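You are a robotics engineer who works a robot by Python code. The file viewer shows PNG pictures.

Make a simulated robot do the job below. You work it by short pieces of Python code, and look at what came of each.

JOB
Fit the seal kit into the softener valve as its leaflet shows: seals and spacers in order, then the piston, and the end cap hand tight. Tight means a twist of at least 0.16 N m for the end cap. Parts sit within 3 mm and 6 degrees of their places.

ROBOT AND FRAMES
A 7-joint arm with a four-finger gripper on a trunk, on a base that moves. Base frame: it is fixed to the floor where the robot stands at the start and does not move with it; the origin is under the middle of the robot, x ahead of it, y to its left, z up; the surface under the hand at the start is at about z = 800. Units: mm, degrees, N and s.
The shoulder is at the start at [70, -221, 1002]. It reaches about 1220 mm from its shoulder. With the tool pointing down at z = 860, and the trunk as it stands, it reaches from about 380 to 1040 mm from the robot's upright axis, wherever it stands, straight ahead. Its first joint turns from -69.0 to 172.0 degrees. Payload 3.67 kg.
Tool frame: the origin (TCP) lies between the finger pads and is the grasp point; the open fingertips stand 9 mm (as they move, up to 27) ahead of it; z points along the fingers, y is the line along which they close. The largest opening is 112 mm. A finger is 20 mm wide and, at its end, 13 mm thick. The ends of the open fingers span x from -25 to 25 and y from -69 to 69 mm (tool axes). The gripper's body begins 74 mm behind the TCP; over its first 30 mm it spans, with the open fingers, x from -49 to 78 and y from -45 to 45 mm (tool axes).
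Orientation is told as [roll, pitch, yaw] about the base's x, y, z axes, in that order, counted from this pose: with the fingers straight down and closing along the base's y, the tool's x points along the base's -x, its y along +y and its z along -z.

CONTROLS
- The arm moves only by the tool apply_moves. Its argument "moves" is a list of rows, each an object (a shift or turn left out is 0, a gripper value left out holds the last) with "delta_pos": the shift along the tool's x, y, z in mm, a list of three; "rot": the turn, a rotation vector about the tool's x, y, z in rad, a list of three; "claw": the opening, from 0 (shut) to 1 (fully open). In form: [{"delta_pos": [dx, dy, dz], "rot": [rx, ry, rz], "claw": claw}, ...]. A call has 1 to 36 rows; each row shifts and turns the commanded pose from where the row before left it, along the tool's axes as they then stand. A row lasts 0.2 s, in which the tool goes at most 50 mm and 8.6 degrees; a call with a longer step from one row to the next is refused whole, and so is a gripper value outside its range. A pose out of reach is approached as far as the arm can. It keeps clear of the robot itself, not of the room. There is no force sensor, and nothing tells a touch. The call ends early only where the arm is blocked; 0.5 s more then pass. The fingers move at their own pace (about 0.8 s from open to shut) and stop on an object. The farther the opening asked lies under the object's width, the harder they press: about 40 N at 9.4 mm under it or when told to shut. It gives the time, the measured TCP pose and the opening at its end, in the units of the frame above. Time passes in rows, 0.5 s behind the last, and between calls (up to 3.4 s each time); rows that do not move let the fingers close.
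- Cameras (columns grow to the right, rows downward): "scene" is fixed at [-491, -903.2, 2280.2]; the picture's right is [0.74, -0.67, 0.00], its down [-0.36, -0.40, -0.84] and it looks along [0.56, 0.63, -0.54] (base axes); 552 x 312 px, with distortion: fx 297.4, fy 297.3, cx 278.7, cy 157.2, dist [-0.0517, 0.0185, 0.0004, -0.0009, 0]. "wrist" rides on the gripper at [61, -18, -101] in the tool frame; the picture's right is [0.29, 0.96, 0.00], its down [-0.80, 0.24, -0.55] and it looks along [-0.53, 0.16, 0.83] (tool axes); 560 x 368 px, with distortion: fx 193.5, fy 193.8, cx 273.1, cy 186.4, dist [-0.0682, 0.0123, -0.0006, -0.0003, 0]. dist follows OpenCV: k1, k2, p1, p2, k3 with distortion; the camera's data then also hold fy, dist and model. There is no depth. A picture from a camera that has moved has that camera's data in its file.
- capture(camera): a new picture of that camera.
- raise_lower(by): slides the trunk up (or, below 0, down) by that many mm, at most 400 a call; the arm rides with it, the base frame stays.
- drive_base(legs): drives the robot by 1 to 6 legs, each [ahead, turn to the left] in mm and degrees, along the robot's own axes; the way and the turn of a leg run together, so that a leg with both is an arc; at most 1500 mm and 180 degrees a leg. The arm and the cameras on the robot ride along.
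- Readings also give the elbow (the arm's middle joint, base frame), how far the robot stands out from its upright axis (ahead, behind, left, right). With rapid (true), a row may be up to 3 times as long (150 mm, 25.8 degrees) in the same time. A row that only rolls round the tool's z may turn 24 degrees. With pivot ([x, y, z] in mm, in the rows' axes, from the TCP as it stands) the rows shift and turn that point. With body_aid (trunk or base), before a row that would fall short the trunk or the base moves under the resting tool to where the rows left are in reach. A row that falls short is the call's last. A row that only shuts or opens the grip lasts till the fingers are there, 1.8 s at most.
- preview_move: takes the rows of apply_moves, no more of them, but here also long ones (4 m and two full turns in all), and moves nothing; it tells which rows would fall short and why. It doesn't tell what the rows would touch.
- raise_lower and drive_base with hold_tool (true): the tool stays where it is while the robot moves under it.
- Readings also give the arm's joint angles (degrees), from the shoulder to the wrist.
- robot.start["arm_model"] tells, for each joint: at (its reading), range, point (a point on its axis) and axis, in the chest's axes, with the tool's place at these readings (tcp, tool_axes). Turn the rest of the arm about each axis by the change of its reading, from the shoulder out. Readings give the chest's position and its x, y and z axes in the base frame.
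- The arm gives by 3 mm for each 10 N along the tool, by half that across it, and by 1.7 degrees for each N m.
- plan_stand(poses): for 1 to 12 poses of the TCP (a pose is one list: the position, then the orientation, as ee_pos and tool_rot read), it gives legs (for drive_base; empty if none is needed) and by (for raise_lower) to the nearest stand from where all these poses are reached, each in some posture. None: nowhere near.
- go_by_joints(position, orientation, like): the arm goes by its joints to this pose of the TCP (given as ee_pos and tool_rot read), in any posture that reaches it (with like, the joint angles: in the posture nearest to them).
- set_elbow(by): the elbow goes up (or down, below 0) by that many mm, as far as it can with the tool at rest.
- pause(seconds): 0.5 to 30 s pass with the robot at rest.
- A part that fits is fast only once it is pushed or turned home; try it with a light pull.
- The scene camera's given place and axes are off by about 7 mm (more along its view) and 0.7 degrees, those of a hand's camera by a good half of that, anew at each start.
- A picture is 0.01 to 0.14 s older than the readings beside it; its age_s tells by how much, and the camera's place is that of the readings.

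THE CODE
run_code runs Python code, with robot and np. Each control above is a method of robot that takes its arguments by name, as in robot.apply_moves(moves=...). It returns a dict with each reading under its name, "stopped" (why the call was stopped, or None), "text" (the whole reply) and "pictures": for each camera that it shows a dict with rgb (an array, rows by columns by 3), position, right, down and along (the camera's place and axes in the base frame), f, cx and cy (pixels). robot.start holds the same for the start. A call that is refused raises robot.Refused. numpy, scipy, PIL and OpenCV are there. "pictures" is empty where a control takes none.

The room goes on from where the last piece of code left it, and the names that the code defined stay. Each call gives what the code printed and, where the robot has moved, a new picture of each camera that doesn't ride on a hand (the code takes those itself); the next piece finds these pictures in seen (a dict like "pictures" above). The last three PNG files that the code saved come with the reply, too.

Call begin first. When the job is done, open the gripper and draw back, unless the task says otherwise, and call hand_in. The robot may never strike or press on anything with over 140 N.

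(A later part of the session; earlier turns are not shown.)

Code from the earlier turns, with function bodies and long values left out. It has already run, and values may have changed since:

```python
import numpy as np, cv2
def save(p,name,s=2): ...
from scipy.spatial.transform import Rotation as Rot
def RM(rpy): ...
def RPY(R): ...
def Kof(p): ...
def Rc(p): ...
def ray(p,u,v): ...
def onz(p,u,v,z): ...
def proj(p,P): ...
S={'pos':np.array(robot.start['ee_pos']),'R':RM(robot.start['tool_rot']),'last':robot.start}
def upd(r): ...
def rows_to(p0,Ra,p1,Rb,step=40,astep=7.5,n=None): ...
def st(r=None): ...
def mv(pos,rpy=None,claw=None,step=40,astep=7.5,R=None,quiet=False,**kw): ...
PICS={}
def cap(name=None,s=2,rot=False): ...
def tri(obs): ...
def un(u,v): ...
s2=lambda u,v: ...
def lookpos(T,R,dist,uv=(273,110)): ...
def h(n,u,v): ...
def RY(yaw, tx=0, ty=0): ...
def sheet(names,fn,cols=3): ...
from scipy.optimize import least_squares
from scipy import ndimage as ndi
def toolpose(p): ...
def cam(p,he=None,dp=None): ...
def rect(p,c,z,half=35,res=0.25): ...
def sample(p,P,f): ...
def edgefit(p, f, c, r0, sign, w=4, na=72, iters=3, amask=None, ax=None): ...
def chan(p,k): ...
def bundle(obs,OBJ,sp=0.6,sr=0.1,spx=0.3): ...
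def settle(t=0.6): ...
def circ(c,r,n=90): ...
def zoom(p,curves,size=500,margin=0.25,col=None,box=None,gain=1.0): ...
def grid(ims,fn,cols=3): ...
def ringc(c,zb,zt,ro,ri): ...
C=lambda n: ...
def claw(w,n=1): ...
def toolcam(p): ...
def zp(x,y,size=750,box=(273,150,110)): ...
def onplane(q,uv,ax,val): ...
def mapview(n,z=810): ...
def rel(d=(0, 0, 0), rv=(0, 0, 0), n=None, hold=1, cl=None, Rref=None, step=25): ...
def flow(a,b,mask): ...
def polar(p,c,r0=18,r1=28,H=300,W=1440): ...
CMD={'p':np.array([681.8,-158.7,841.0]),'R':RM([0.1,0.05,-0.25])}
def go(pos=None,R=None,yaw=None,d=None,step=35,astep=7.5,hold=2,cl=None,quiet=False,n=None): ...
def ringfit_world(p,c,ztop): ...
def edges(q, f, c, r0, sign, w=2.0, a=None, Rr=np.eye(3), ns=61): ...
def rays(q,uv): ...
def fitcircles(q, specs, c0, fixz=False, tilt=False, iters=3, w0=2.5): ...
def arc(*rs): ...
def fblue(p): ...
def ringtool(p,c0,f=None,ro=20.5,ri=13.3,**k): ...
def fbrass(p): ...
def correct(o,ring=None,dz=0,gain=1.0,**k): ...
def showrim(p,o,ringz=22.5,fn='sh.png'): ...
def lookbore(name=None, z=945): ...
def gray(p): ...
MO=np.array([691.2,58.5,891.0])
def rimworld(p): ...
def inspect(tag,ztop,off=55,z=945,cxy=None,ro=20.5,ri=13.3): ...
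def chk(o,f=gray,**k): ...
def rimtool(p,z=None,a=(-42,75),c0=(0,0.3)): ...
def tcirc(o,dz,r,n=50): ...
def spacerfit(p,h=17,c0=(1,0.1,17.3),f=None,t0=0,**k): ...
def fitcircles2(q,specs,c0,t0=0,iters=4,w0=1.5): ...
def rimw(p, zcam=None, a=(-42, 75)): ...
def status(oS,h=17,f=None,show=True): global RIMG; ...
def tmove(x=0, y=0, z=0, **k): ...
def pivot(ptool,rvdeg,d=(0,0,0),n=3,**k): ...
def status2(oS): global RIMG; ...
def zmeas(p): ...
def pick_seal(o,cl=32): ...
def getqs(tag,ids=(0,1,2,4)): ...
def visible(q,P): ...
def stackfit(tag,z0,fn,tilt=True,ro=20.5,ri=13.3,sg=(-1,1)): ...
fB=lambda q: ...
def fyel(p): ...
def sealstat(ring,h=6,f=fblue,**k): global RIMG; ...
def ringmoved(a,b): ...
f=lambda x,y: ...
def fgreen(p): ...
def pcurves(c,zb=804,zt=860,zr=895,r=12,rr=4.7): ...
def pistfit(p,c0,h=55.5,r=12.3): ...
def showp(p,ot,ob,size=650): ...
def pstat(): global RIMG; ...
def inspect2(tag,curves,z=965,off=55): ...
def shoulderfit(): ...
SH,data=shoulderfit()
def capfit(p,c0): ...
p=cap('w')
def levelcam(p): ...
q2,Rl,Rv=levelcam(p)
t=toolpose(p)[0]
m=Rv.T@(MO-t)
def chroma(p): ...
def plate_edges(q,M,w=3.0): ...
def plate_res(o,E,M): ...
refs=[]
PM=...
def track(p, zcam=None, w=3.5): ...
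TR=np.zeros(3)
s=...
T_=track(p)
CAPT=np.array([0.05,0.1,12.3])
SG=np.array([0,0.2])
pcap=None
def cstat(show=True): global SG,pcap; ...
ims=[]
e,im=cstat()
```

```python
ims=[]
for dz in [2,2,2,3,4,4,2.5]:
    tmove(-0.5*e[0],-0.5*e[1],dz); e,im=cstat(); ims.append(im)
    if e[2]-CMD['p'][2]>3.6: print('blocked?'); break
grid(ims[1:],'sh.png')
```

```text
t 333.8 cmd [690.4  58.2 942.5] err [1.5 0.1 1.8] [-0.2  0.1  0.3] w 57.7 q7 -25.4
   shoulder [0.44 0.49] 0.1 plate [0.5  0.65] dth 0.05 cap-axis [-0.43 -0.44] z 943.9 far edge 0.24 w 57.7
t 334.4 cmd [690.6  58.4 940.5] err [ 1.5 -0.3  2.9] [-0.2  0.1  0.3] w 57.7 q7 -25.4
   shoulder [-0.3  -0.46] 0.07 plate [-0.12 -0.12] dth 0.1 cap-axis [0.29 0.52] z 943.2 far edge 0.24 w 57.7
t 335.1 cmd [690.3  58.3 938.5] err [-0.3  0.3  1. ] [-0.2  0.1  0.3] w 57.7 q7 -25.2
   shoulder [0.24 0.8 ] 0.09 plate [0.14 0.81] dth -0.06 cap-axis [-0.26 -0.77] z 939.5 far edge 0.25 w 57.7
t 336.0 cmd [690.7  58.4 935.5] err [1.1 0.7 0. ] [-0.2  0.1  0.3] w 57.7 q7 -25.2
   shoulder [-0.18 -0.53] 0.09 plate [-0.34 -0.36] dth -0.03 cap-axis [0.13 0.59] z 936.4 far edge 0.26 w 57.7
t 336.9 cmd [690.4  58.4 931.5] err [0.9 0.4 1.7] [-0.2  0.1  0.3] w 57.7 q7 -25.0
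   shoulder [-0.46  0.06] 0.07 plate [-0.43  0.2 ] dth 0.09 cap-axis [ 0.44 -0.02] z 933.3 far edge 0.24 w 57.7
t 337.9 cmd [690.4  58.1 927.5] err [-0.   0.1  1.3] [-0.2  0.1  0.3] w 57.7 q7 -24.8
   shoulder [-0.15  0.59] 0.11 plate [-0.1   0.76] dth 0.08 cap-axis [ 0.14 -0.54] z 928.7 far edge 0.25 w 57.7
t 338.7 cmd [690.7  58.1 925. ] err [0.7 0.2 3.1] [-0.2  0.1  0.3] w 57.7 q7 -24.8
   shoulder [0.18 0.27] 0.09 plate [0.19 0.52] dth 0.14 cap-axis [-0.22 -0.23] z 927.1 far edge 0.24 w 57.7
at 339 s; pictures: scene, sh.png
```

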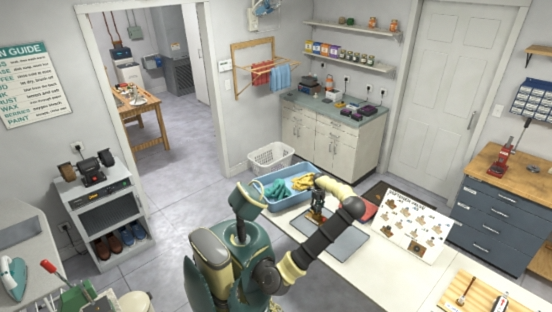

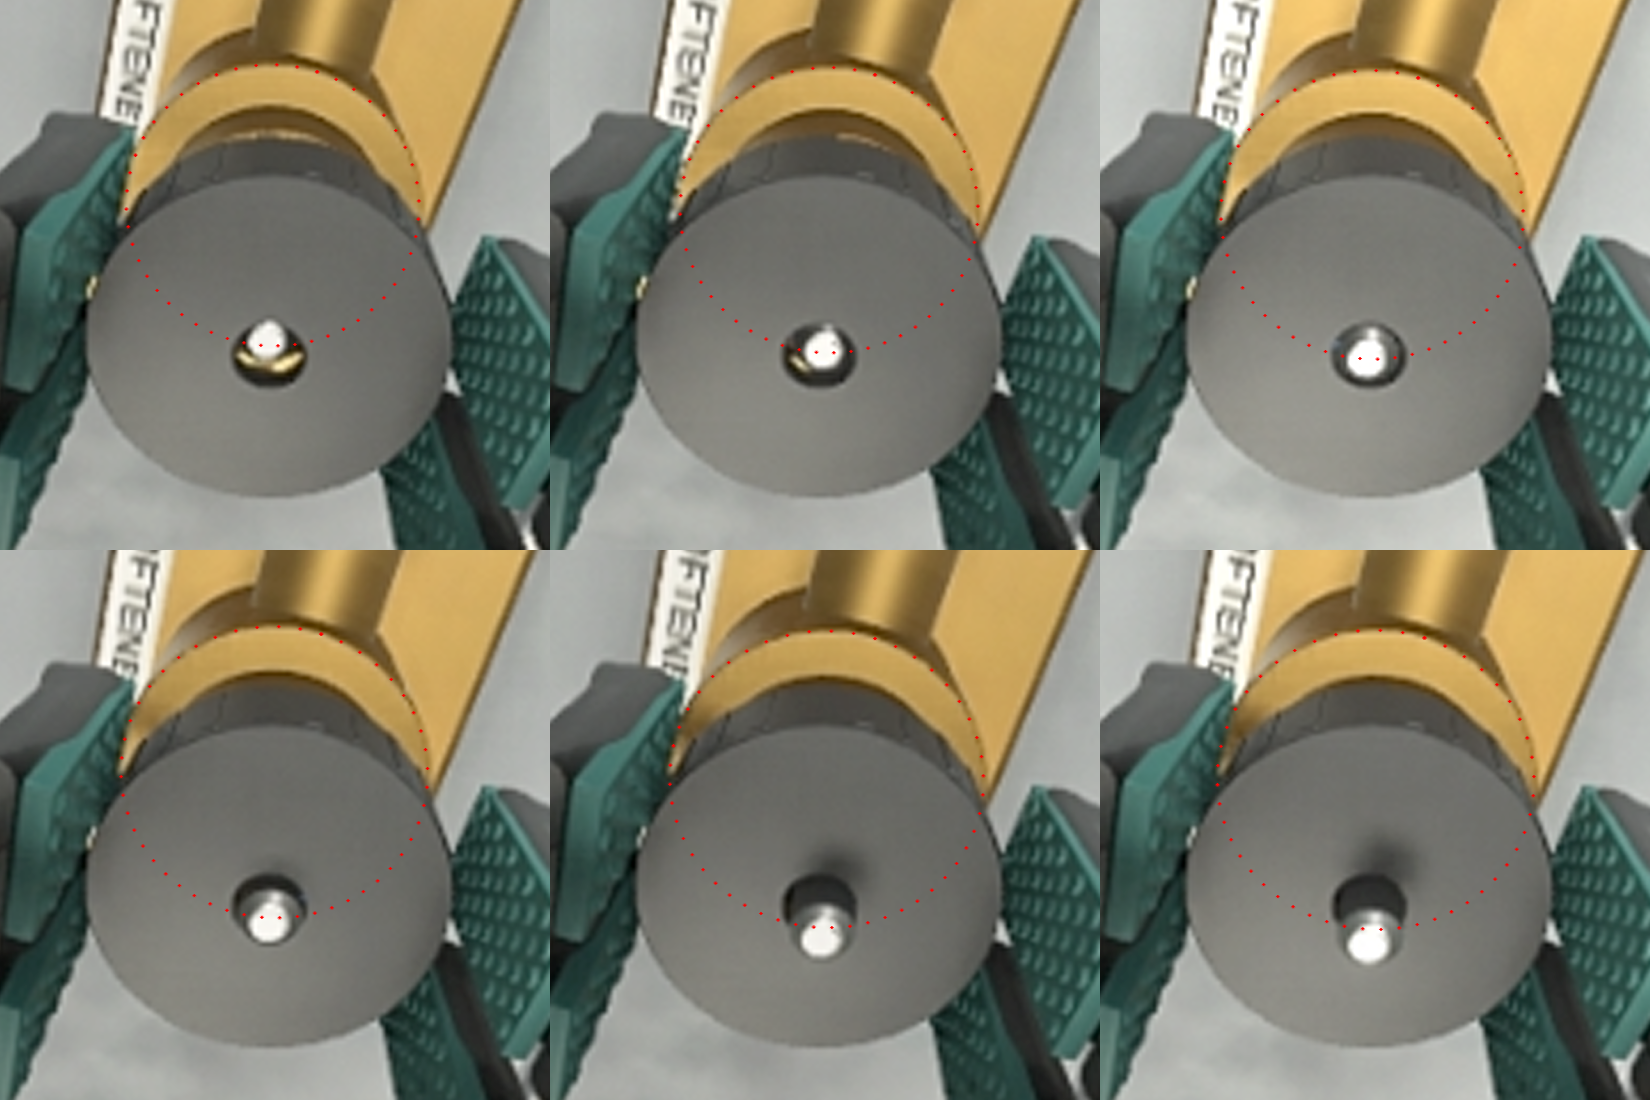

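```python
ims=[]
for dz in [1.5,1.3,1.3,1.5,1.5,2,2,2,2,2,2]:
    tmove(-0.4*e[0],-0.4*e[1],dz); e,im=cstat(); ims.append(im)
    if e[2]-CMD['p'][2]>3.5: print('blocked?'); break
grid(ims[-3:],'sh.png')
```

```text
t 339.4 cmd [690.8  58.2 923.5] err [1.2 0.8 2.2] [-0.2  0.1  0.3] w 57.7 q7 -24.8
   shoulder [ 0.59 -0.05] 0.07 plate [0.62 0.25] dth 0.01 cap-axis [-0.59  0.12] z 925.6 far edge 0.25 w 57.7
t 340.1 cmd [690.7  58.4 922.2] err [ 1.4 -0.3  1.9] [-0.1  0.1  0.3] w 57.7 q7 -24.7
   shoulder [-0.05 -0.17] 0.09 plate [-0.08 -0.  ] dth -0.02 cap-axis [0.05 0.23] z 923.8 far edge 0.24 w 57.7
t 340.8 cmd [690.6  58.4 920.9] err [0.8 0.8 1.4] [-0.1  0.1  0.3] w 57.7 q7 -24.7
   shoulder [-0.12 -0.13] 0.12 plate [-0.18 -0.03] dth 0.03 cap-axis [0.14 0.18] z 922.2 far edge 0.23 w 57.7
t 341.5 cmd [690.6  58.3 919.4] err [ 1.7  0.4 -0.1] [-0.2  0.1  0.3] w 57.7 q7 -24.6
   shoulder [-0.66  0.15] 0.11 plate [-0.94  0.35] dth 0.08 cap-axis [ 0.61 -0.05] z 919.7 far edge 0.24 w 57.7
t 342.2 cmd [690.6  58.1 917.9] err [1.7 0.6 1.4] [-0.2  0.1  0.3] w 57.7 q7 -24.6
   shoulder [-0.68  0.13] 0.12 plate [-0.94  0.31] dth 0.07 cap-axis [ 0.62 -0.03] z 919.7 far edge 0.25 w 57.7
t 342.9 cmd [690.6  57.8 915.9] err [1.7 0.9 3.4] [-0.2  0.1  0.3] w 57.7 q7 -24.6
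   shoulder [-0.67  0.18] 0.11 plate [-0.92  0.33] dth 0.08 cap-axis [ 0.61 -0.1 ] z 919.7 far edge 0.25 w 57.7
blocked?
at 343 s; pictures: scene, sh.png
```

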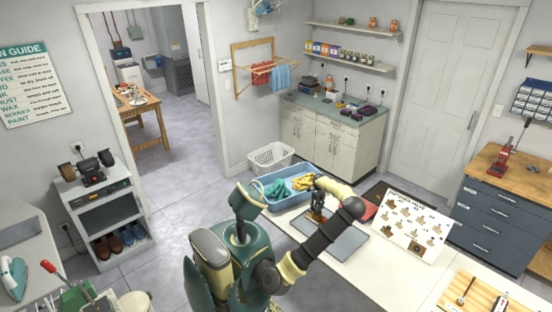

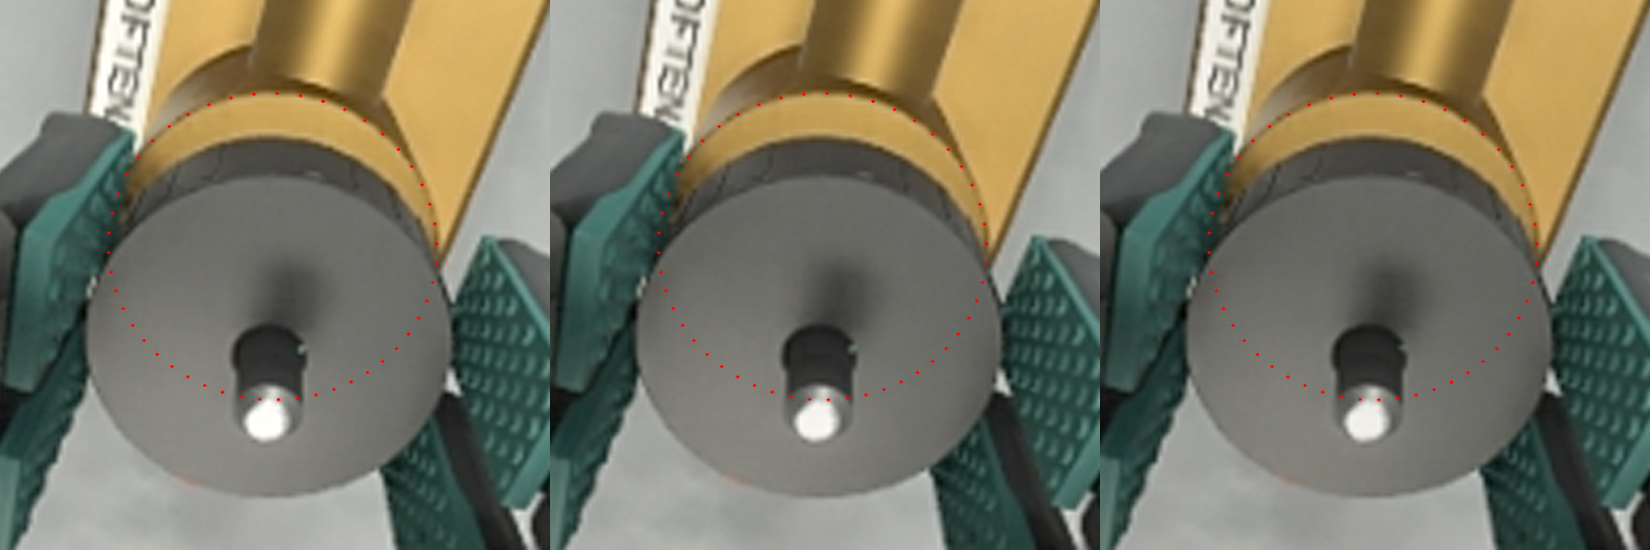

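```python
YAW=-90.; HIST=[]
def turn(da,press=3.6,n=None,track_=True):
    global YAW,TR
    YAW-=da
    zt=min(CMD['p'][2]+0.5,ZL[0]-press)
    go([CMD['p'][0],CMD['p'][1],zt],R=RM([0,0,YAW]),astep=6,quiet=True,hold=2)
    p=cap(); t,Rt=toolpose(p); z=zmeas(p); ZL[0]=z
    lag=np.degrees(Rot.from_matrix(Rt@CMD['R'].T).as_rotvec())
    try:
        T_=track(p); TR=T_['M'][:3]-PM[:3]; TR[:2]*=0.7; s='valve %s dth %.2f rel %s n %s'%(T_['axis'].round(1),T_['dth'],T_['rel'].round(1),sum(len for _,len in T_['n']))
    except Exception as ex: s='no track'; T_=None
    print('yaw %.0f z %.1f cmdz %.1f xy err %s lag %s w %.1f q7 %.0f'%(YAW,z,zt,(0.5*(t+S['pos'])-CMD['p'])[:2].round(1),lag.round(2),S['last']['width'],S['last']['joint angles'][6]),s)
    HIST.append((YAW,z,lag[2],p)); return p,lag[2],T_
ZL=[919.7]; ims=[]
for i in range(6):
    p,lag,T_=turn(15); ims.append(zoom(p,[],size=550,box=(273,140,110),gain=1.2))
    if lag>1.0 or (T_ and abs(T_['dth'])>1.5): print('resists'); break
grid(ims,'sh.png')
```

```text
yaw -105 z 919.2 cmdz 916.1 xy err [0.9 1.1] lag [-0.04  0.11  0.22] w 57.7 q7 -11 valve [690.7  58.5] dth 0.07 rel [-0.  -0.7] n 72
yaw -120 z 919.4 cmdz 915.6 xy err [0.3 1.2] lag [-0.03  0.21  0.25] w 57.7 q7 2 valve [689.1  58.9] dth -0.03 rel [-0.4 -0.7] n 80
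yaw -135 z 919.4 cmdz 915.8 xy err [1.3 0.4] lag [-0.02  0.04  0.03] w 57.7 q7 15 valve [691.2  57.6] dth 0.11 rel [-0.1 -0.6] n 88
yaw -150 z 919.6 cmdz 915.8 xy err [1.5 0.8] lag [-0.04  0.1   0.38] w 57.7 q7 28 valve [691.2  58.5] dth 0.15 rel [-0.2 -0.6] n 101
yaw -165 z 919.5 cmdz 916.0 xy err [0.8 0.6] lag [-0.04  0.12  0.15] w 57.7 q7 40 valve [690.3  58.2] dth 0.14 rel [-0.2 -0.5] n 103
yaw -180 z 919.6 cmdz 915.9 xy err [1.2 0.6] lag [ 0.03  0.09 -0.09] w 57.7 q7 53 valve [691.1  58.6] dth 0.10 rel [-0.1 -0. ] n 100
at 350 s; pictures: scene, sh.png
```

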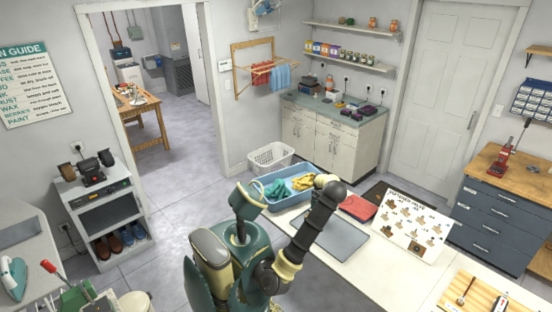

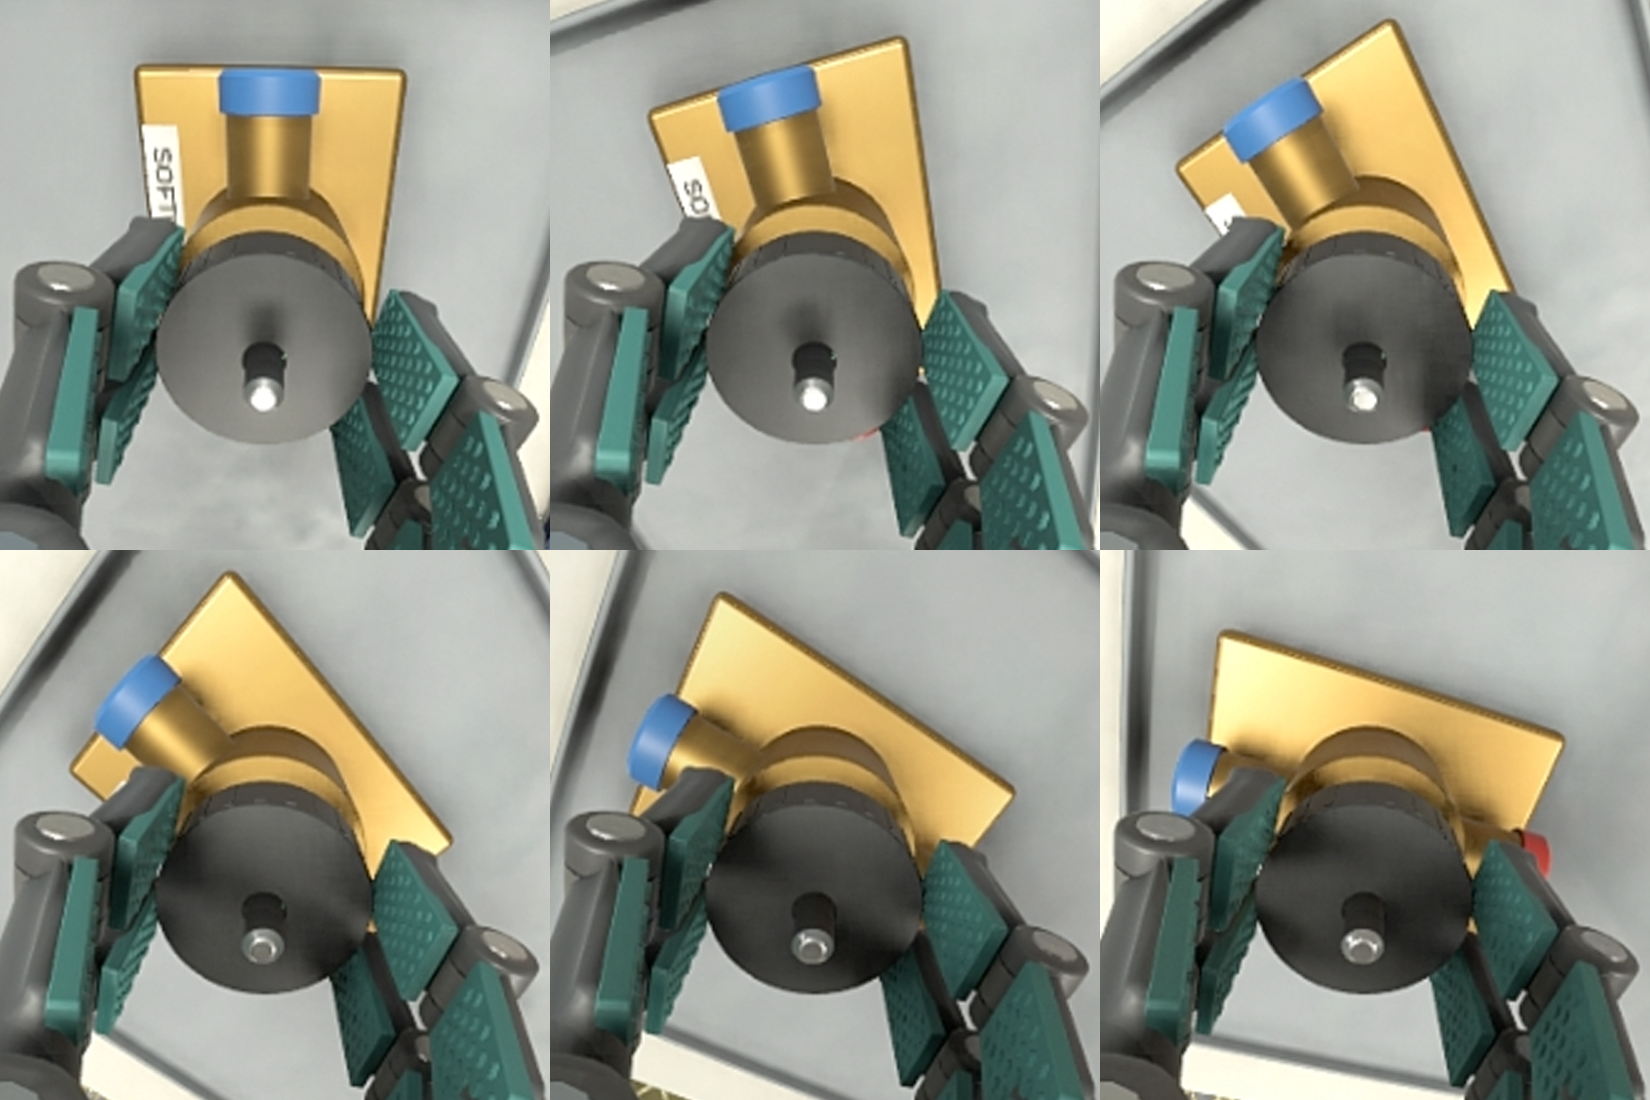

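```python
ims=[]
for i in range(7):
    p,lag,T_=turn(15); ims.append(zoom(p,[],size=550,box=(273,140,110),gain=1.2))
    if lag>1.0 or (T_ and abs(T_['dth'])>1.5): print('resists'); break
    if S['last']['joint angles'][6]>150: break
print(S['last']['text'])
grid(ims[-6:],'sh.png')
```

```text
yaw -195 z 919.4 cmdz 916.0 xy err [1.2 0.7] lag [-0.   -0.01 -0.01] w 57.7 q7 68 valve [691.4  59.2] dth 0.02 rel [-0.   0.2] n 95
yaw -210 z 919.6 cmdz 915.8 xy err [0.7 0.2] lag [-0.   -0.01  0.11] w 57.7 q7 82 valve [690.3  58.5] dth 0.04 rel [-0.1  0.4] n 77
yaw -225 z 919.7 cmdz 916.0 xy err [0.6 0.3] lag [ 0.01 -0.06  0.1 ] w 57.7 q7 97 valve [690.3  59.2] dth -0.18 rel [-0.1  0.7] n 75
yaw -240 z 919.4 cmdz 916.1 xy err [0.2 0.6] lag [-0.07 -0.07  0.03] w 57.7 q7 113 valve [691.3  59.1] dth 0.08 rel [-0.2  0.9] n 70
yaw -255 z 919.0 cmdz 915.8 xy err [0.5 0.4] lag [-0.11 -0.07 -0.12] w 57.7 q7 128 valve [692.1  58.6] dth -0.02 rel [-0.1  0.9] n 53
yaw -270 z 918.6 cmdz 915.4 xy err [-0.2  0.8] lag [-0.15  0.03  0.15] w 57.7 q7 142 valve [690.6  59.8] dth 0.18 rel [-0.2  1.1] n 62
yaw -285 z 918.7 cmdz 915.0 xy err [0.4 0.1] lag [-0.17  0.   -0.04] w 57.7 q7 154 valve [692.3  58.3] dth -0.01 rel [0.1 1.1] n 58
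time: 357.2
ee_pos: [689.8, 58.7, 918.9]
tool_rot: [0.0, 0.2, 75.0]
width: 57.7
joint angles: [142.4, 4.0, 37.5, 100.6, 149.0, 54.0, 154.0]
elbow: [408.7, -235.8, 1395.8]
joints allow a turn about the tool's z of: [30.0, -350.0]
trunk travel left (down, up): [-450.0, 390.0]
robot x, y, heading: [2.3, 0.1, 0.1]
stands out: [759.0, 280.0, 300.0, 317.0]
chest position: [0.1, -0.2, 1002.5]
chest axes: [[1.0, -0.0001, 0.0003], [0.0001, 1.0, 0.0004], [-0.0003, -0.0004, 1.0]]
at 357 s; pictures: scene, sh.png
```

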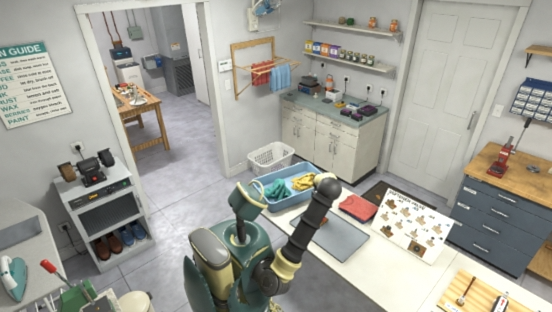

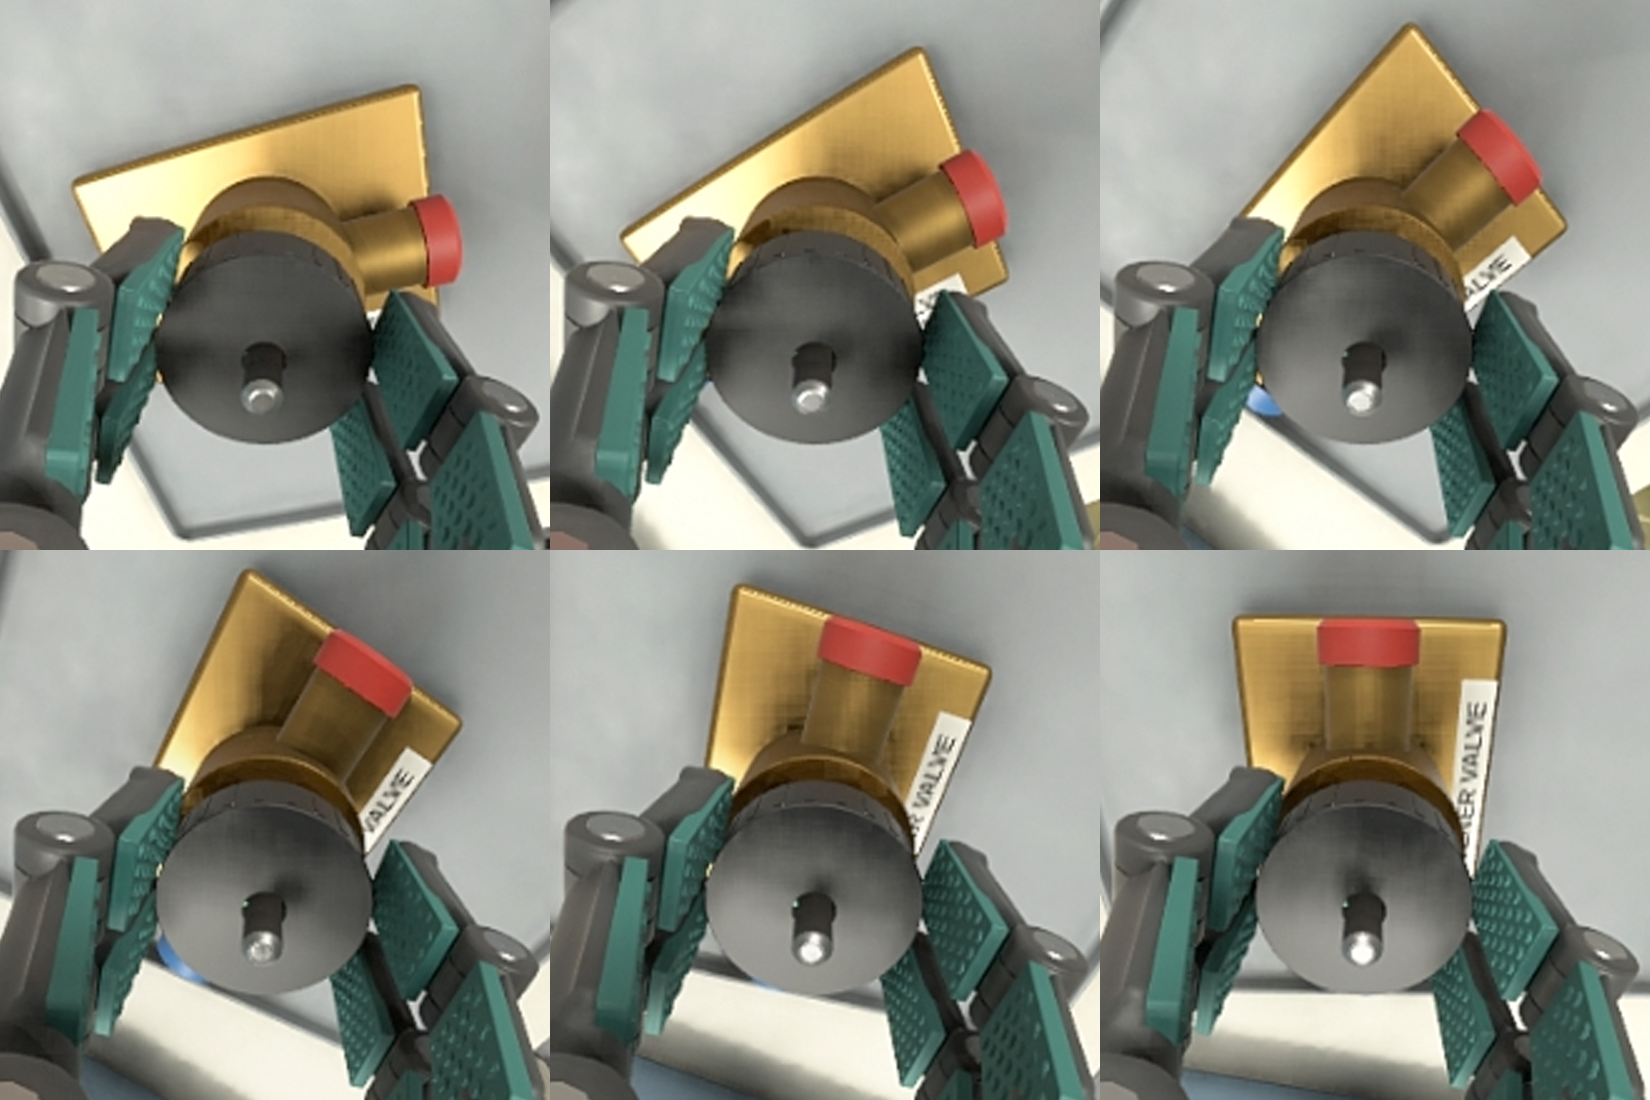

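```python
p0=cap()
for zc in [917,918.5,920]:
    go([CMD['p'][0],CMD['p'][1],zc],quiet=True); p=cap()
    print(zc,'z',zmeas(p).round(1),'rod',flow(p0,p,(258,180,279,200)).round(2),'plate',flow(p0,p,(210,50,335,100)).round(2),'tray',flow(p0,p,(225,208,285,240)).round(2))
go([CMD['p'][0],CMD['p'][1],916.8])
```

```text
917 z 918.7 rod [-0.01  0.06] plate [-0.02  0.04] tray [1.5  0.57]
918.5 z 918.7 rod [ 0.02 -0.01] plate [-0.05  0.1 ] tray [2.64 0.57]
920 z 918.7 rod [ 0.05 -0.04] plate [-0.07  0.12] tray [2.73 0.6 ]
t 360.0 cmd [690.6  57.8 916.8] err [-0.7  0.9  2.1] [-0.2  0.1 -0. ] w 57.7 q7 154.0
at 360 s; pictures: scene
```

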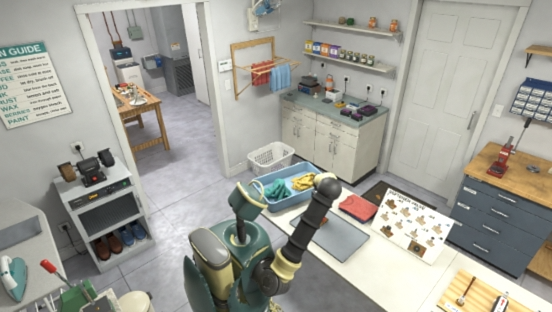

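```python
claw(72,2)
for y in [-205,-125,-45,35]:
    go([690.7,58.0,917.3],R=RM([0,0,y]),astep=8,hold=1)
YAW=35.
settle(); p=cap('w'); zt=12.3+(zmeas(p)-918.7); oh=fitcircles(toolcam(p),[(np.log(gray(p)+10),29.3,1,0,arc((140,220)))],[0,0.1,zt],fixz=True,w0=2.5); print(oh,zmeas(p))
T_=track(p); q2,Rl,Rv=levelcam(p); print(Rv.T@np.r_[T_['rel'],0],T_['dth'])
grid([zoom(toolcam(p),ringc([0,0.1],zt+20.5,zt,29.2,5.85),size=750,box=(270,165,65),gain=1.4)],'sh.png',1)
```

```text
t 363.5 cmd [690.7  58.  917.3] err [0.2 0.3 1.9] [ 0.  -0.2  0.3] w 72.4 q7 87.9
t 365.9 cmd [690.7  58.  917.3] err [ 1.7 -0.3  1.5] [ 0.1 -0.1  0.2] w 72.4 q7 14.7
t 368.4 cmd [690.7  58.  917.3] err [0.6 1.1 1.6] [ 0.  -0.1  0. ] w 72.4 q7 -61.6
t 371.0 cmd [690.7  58.  917.3] err [1.1 0.8 2. ] [ 0.2 -0.2  0. ] w 72.4 q7 -139.5
(array([ 2.09939712,  0.41072383, 11.29058818]), array([0., 0.]), 0.06969409817167005, 24) 917.6905881765581
[-0.39221737  1.23569082  0.        ] -0.09011867832415364
at 372 s; pictures: scene, w.png, sh.png
```

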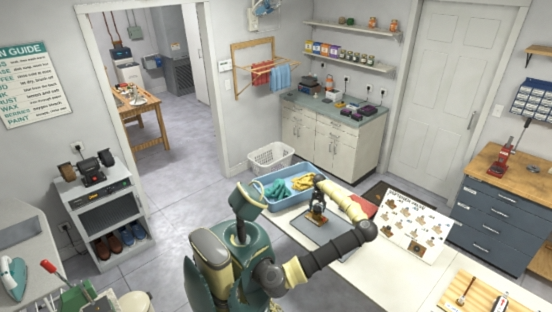

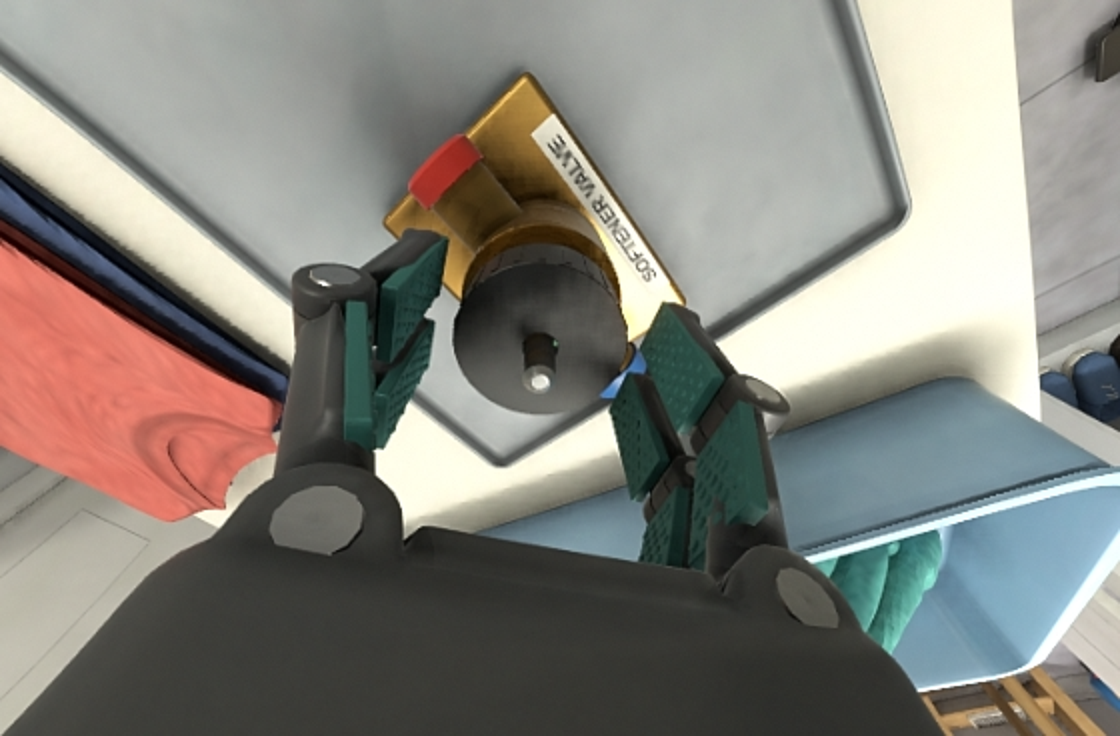

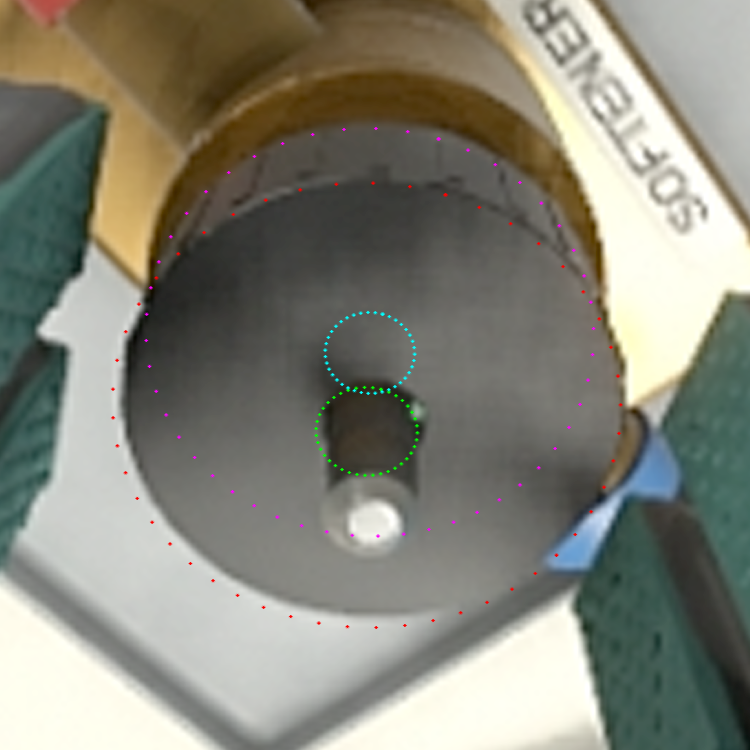

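```python
tmove(0.3,0.9,0.5)
claw(62); r=claw(46,3); p=cap(); ZL[0]=zmeas(p); print(r['width'],ZL)
ims=[]
for i in range(9):
    p,lag,T_=turn(15,press=3.0); ims.append(zoom(p,[],size=550,box=(273,140,110),gain=1.2))
    if lag>0.8 or (T_ and abs(T_['dth'])>1.0): print('resists'); break
grid(ims[-3:],'sh.png')
```

```text
t 372.3 cmd [689.9  58.6 916.8] err [1.8 0.1 0.7] [ 0.1 -0.2 -0.2] w 72.4 q7 -139.2
57.1 [np.float64(917.804315973161)]
yaw 20 z 918.1 cmdz 914.8 xy err [1.1 0.5] lag [-0.11 -0.38  0.18] w 57.1 q7 -125 valve [690.8  60.4] dth -0.03 rel [0.6 0.6] n 21
yaw 5 z 917.4 cmdz 915.1 xy err [1.9 0.3] lag [-0.04 -0.25  0.1 ] w 57.1 q7 -110 valve [692.   63.2] dth -0.08 rel [0.2 3.8] n 39
yaw -10 z 917.6 cmdz 914.4 xy err [1.5 0.1] lag [-0.06 -0.23 -0.01] w 57.1 q7 -95 valve [691.1  59.3] dth -360.01 rel [0.2 0.6] n 25
resists
at 378 s; pictures: scene, sh.png
```

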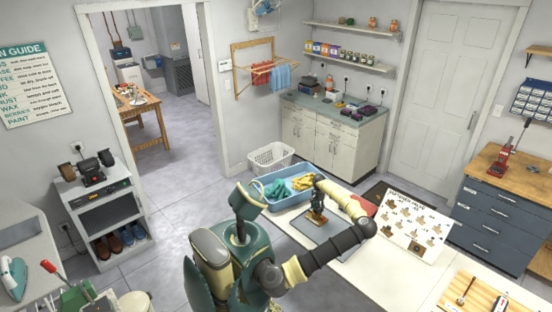

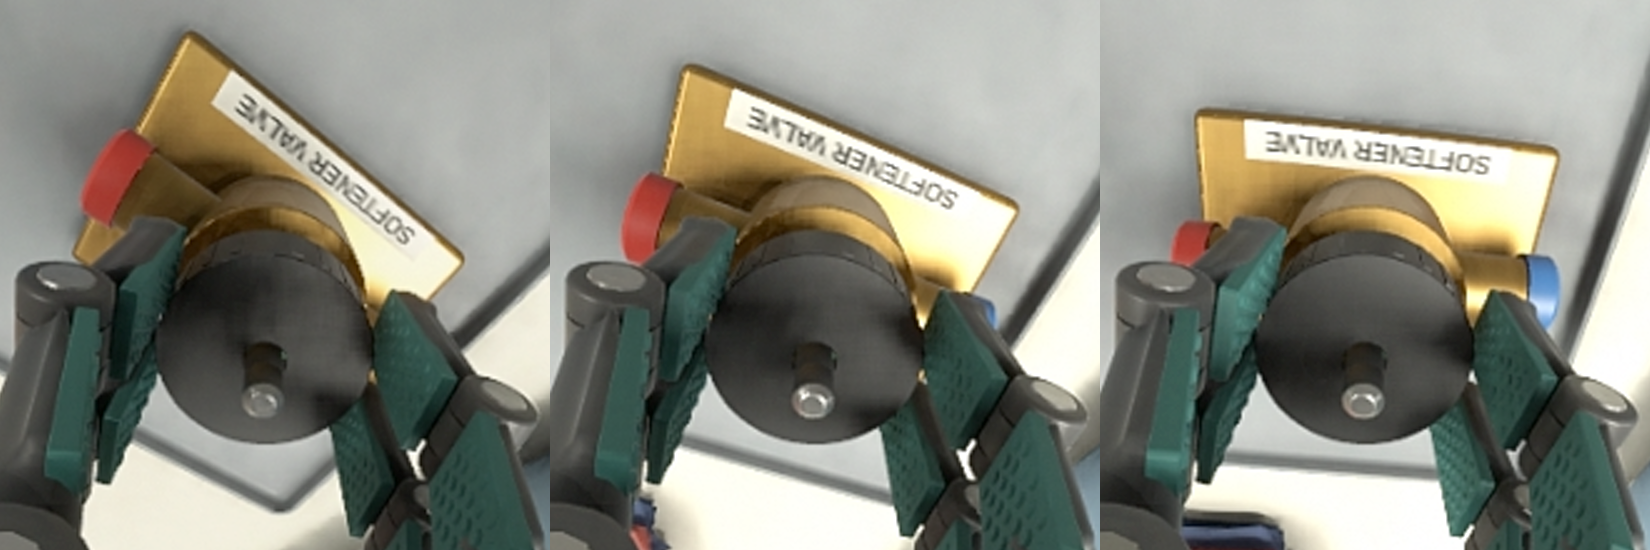

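```python
_track=track
def track(p,**k):
    T_=_track(p,**k); T_['dth']=(T_['dth']+90)%180-90; T_['M'][2]=PM[2]+np.radians(T_['dth']); return T_
TR=np.zeros(3)
def strip(p):
    q=toolcam(p); a=np.radians(np.linspace(-50,60,900)); z=np.linspace(33,11,70)
    P=np.stack([29.3*np.cos(a)[None]+0*z[:,None],29.3*np.sin(a)[None]+0*z[:,None],z[:,None]+0*a[None]],-1)
    uv=proj(q,P.reshape(-1,3)).astype(np.float32); im=cv2.remap(p['rgb'],uv[:,0].reshape(70,900),uv[:,1].reshape(70,900),cv2.INTER_CUBIC).astype(float).mean(2)
    m=np.median(im); return np.repeat(np.clip((im-m)*5+128,0,255).astype(np.uint8)[...,None],3,2)
st_=[strip(HIST[-1][3])]
for i in range(11):
    p,lag,T_=turn(15,press=3.0); st_.append(strip(p)); TR[:2]=0
    if lag>0.8 or (T_ and abs(T_['dth'])>1.0): print('resists'); break
grid(st_,'sh2.png',1); grid([zoom(p,[],size=550,box=(273,140,110),gain=1.2)],'sh.png',1)
```

```text
yaw -25 z 917.3 cmdz 914.6 xy err [1.5 0.4] lag [-0.12 -0.19  0.07] w 57.1 q7 -81 valve [691.1  59.6] dth 0.14 rel [0.1 0.1] n 40
yaw -40 z 917.4 cmdz 914.3 xy err [1.1 0.8] lag [-0.26 -0.11 -0.01] w 57.1 q7 -66 valve [691.6  58.9] dth 0.08 rel [ 0.2 -0.3] n 51
yaw -55 z 917.6 cmdz 914.4 xy err [1.1 0.6] lag [-0.23 -0.03  0.03] w 57.1 q7 -52 valve [691.8  58.3] dth 0.02 rel [ 0.4 -0.3] n 51
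yaw -70 z 917.6 cmdz 914.6 xy err [0.8 0.7] lag [-0.31 -0.09 -0.04] w 57.1 q7 -37 valve [691.4  58.4] dth 0.07 rel [ 0.7 -0.5] n 58
yaw -85 z 917.4 cmdz 914.6 xy err [1.7 0.9] lag [-0.17 -0.07  0.16] w 57.1 q7 -23 valve [693.   58.8] dth 0.07 rel [ 0.6 -0.3] n 68
yaw -100 z 916.7 cmdz 914.4 xy err [0.7 0.6] lag [-0.2  -0.04  0.01] w 57.1 q7 -9 valve [690.7  58.3] dth 0.05 rel [ 0.2 -0.4] n 70
yaw -115 z 917.5 cmdz 913.7 xy err [1. 1.] lag [-0.24 -0.03 -0.24] w 57.1 q7 6 valve [690.8  58.6] dth 0.13 rel [ 0.4 -0.6] n 75
yaw -130 z 916.9 cmdz 914.2 xy err [1.3 1.1] lag [ 0.07 -0.09 -0.07] w 57.1 q7 20 valve [691.1  59. ] dth 0.13 rel [ 0.2 -0.4] n 84
yaw -145 z 916.7 cmdz 913.9 xy err [1.3 0.7] lag [ 0.01 -0.12 -0.05] w 57.1 q7 34 valve [691.1  58.6] dth 0.01 rel [ 0.2 -0.4] n 98
yaw -160 z 917.0 cmdz 913.7 xy err [1.1 0.8] lag [-0.06 -0.09 -0.27] w 57.1 q7 48 valve [690.8  58.6] dth -0.13 rel [ 0.2 -0.4] n 100
yaw -175 z 916.4 cmdz 914.0 xy err [1.  1.4] lag [-0.03 -0.16 -0.12] w 57.1 q7 62 valve [690.9  60.2] dth 0.09 rel [ 0.4 -0.1] n 97
at 390 s; pictures: scene, sh2.png, sh.png
```

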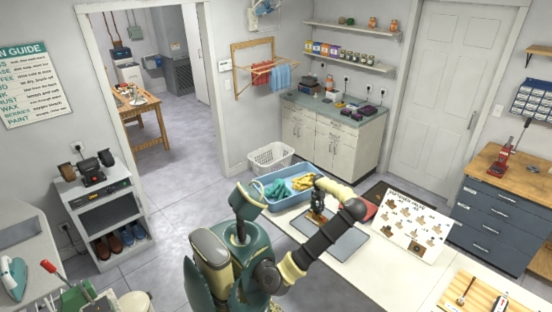

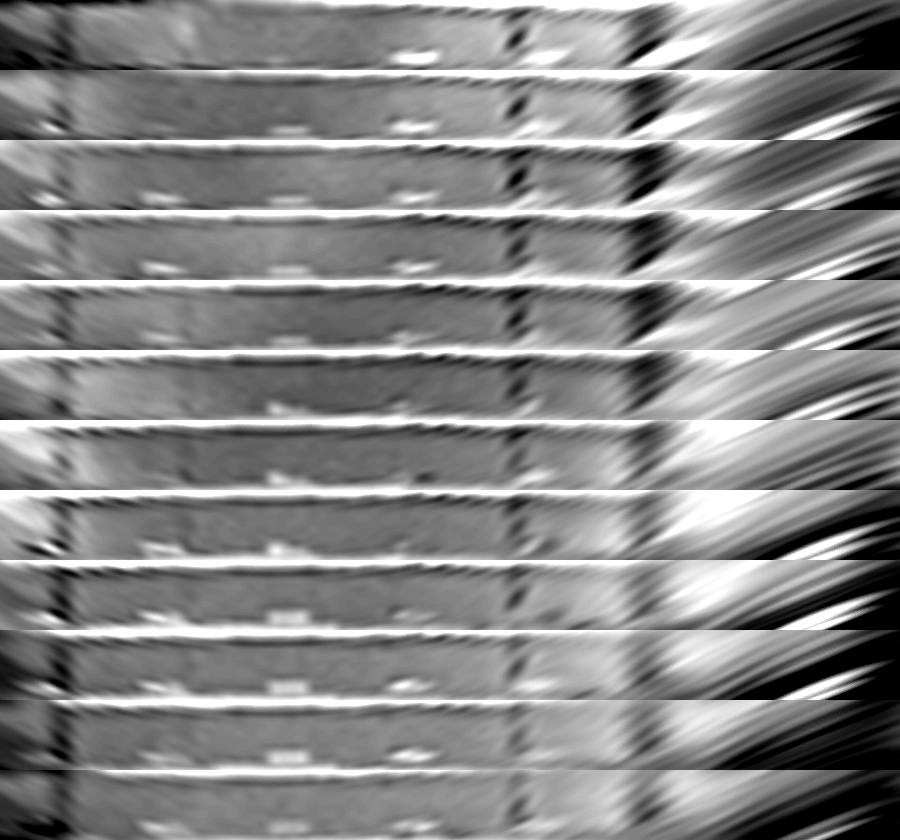

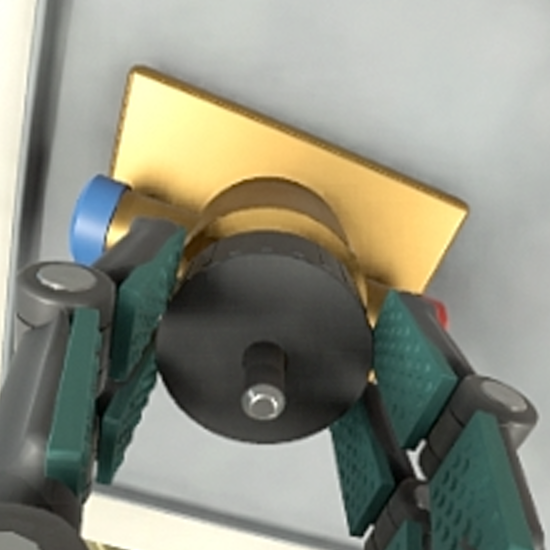

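```python
st_=[strip(HIST[-1][3])]
for i in range(11):
    p,lag,T_=turn(10,press=3.0); st_.append(strip(p)); TR[:2]=0
    if lag>0.6 or (T_ and abs(T_['dth'])>1.0): print('resists'); break
    if S['last']['joint angles'][6]>155: break
grid(st_,'sh2.png',1); grid([zoom(p,[],size=550,box=(273,140,110),gain=1.2)],'sh.png',1)
```

```text
yaw -185 z 915.6 cmdz 913.4 xy err [0.7 0.2] lag [ 0.   -0.13 -0.  ] w 57.1 q7 71 valve [690.5  59.1] dth 0.01 rel [0.5 0. ] n 94
yaw -195 z 915.8 cmdz 912.6 xy err [1.  0.6] lag [-0.08 -0.13  0.01] w 57.1 q7 80 valve [691.2  60. ] dth 0.09 rel [0.4 0.1] n 90
yaw -205 z 915.6 cmdz 912.8 xy err [0.8 0.6] lag [-0.13 -0.05 -0.  ] w 57.1 q7 89 valve [690.7  59.9] dth 0.08 rel [0.3 0.1] n 76
yaw -215 z 915.6 cmdz 912.6 xy err [0.8 0.3] lag [-0.15 -0.1  -0.08] w 57.1 q7 98 valve [690.7  59.8] dth 0.03 rel [0.3 0.6] n 78
yaw -225 z 915.2 cmdz 912.6 xy err [ 1.1 -0.1] lag [-0.15 -0.08  0.07] w 57.1 q7 106 valve [691.3  59. ] dth 0.05 rel [0.2 0.5] n 72
yaw -235 z 915.3 cmdz 912.2 xy err [1.  0.7] lag [-0.18  0.01  0.26] w 57.1 q7 114 valve [690.8  60.7] dth 0.11 rel [-0.1  0.5] n 74
yaw -245 z 915.1 cmdz 912.3 xy err [0.7 0.8] lag [ 0.02  0.1  -0.24] w 57.1 q7 123 valve [690.   61.3] dth 0.08 rel [-0.3  0.9] n 67
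yaw -255 z 915.8 cmdz 912.1 xy err [1.2 0.2] lag [-0.11 -0.06 -0.17] w 57.1 q7 132 valve [690.8  63.5] dth -0.20 rel [-0.   3.9] n 38
yaw -265 z 916.4 cmdz 912.6 xy err [ 1.3 -0.1] lag [-0.2  -0.05 -0.2 ] w 57.1 q7 140 valve [691.   59.4] dth 0.01 rel [0.  0.5] n 67
yaw -275 z 915.4 cmdz 913.1 xy err [ 0.8 -0.3] lag [-0.12  0.02  0.19] w 57.1 q7 148 valve [689.8  62.7] dth 0.15 rel [-0.2  4.1] n 33
yaw -285 z 916.4 cmdz 912.4 xy err [1.1 0.5] lag [-0.01 -0.03  0.16] w 57.1 q7 156 valve [690.8  61.1] dth 0.00 rel [0.3 0.9] n 59
at 400 s; pictures: scene, sh2.png, sh.png
```

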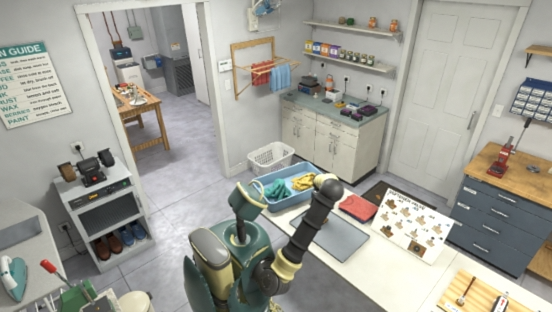

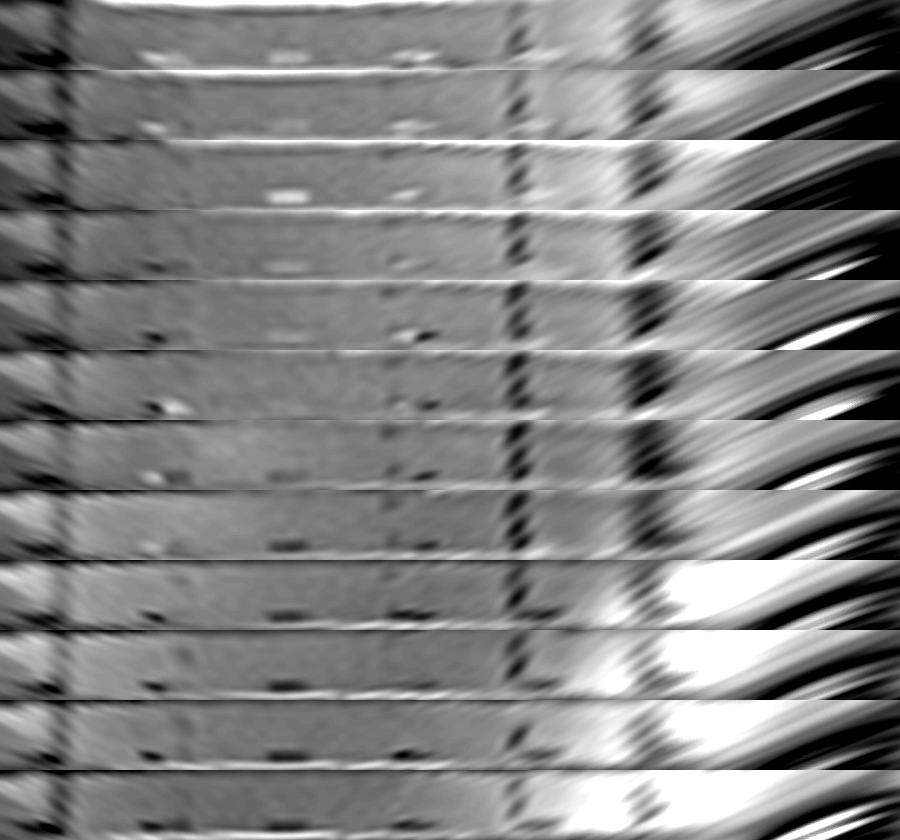

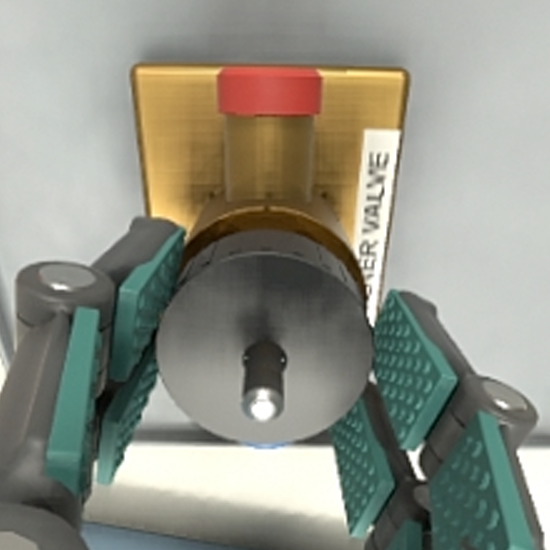

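```python
def regrip():
    global YAW
    zs=np.mean([h[1] for h in HIST[-3:]])
    go([CMD['p'][0],CMD['p'][1],zs-1.6],quiet=True); claw(72,2)
    y=YAW
    while y<35:
        y=min(35,y+80); go([690.0,58.5,zs-1.6],R=RM([0,0,y]),astep=8,hold=1,quiet=True)
    YAW=35.; settle(); p=cap()
    g=np.log(gray(p)+10); oh=fitcircles(toolcam(p),[(g,29.0,1,0,arc((140,220)))],[0.5,0.3,12.3],fixz=True,w0=2.5); print('cap far edge',oh[0].round(1),zmeas(p))
    im=zoom(toolcam(p),ringc([0,0.1],32.8,12.3,29.2,5.85),size=550,box=(270,165,65),gain=1.4)
    claw(62); r=claw(46,3); p=cap(); ZL[0]=zmeas(p); print('grip',r['width'],ZL); return im
def screw(step=10,n=40):
    st_=[]; stop=False
    for i in range(n):
        p,lag,T_=turn(step,press=3.0); st_.append(strip(p)); TR[:2]=0
        if lag>0.55 or (T_ and abs(T_['dth'])>0.8): print('resists'); stop=True; break
        if S['last']['joint angles'][6]>155: break
    grid(st_[-12:],'sh2.png',1); return p,stop
im=regrip(); p,stop=screw()
grid([im,zoom(p,[],size=550,box=(273,140,110),gain=1.2)],'sh.png',2)
```

```text
cap far edge [ 1.2  0.5 12.3] 915.7463756034203
grip 57.8 [np.float64(916.4944191214968)]
yaw 25 z 915.9 cmdz 913.5 xy err [1.3 0.4] lag [ 0.02  0.08 -0.15] w 57.8 q7 -129 valve [694.2  62. ] dth -2.46 rel [2.8 2.8] n 34
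resists
at 415 s; pictures: scene, sh2.png, sh.png
```

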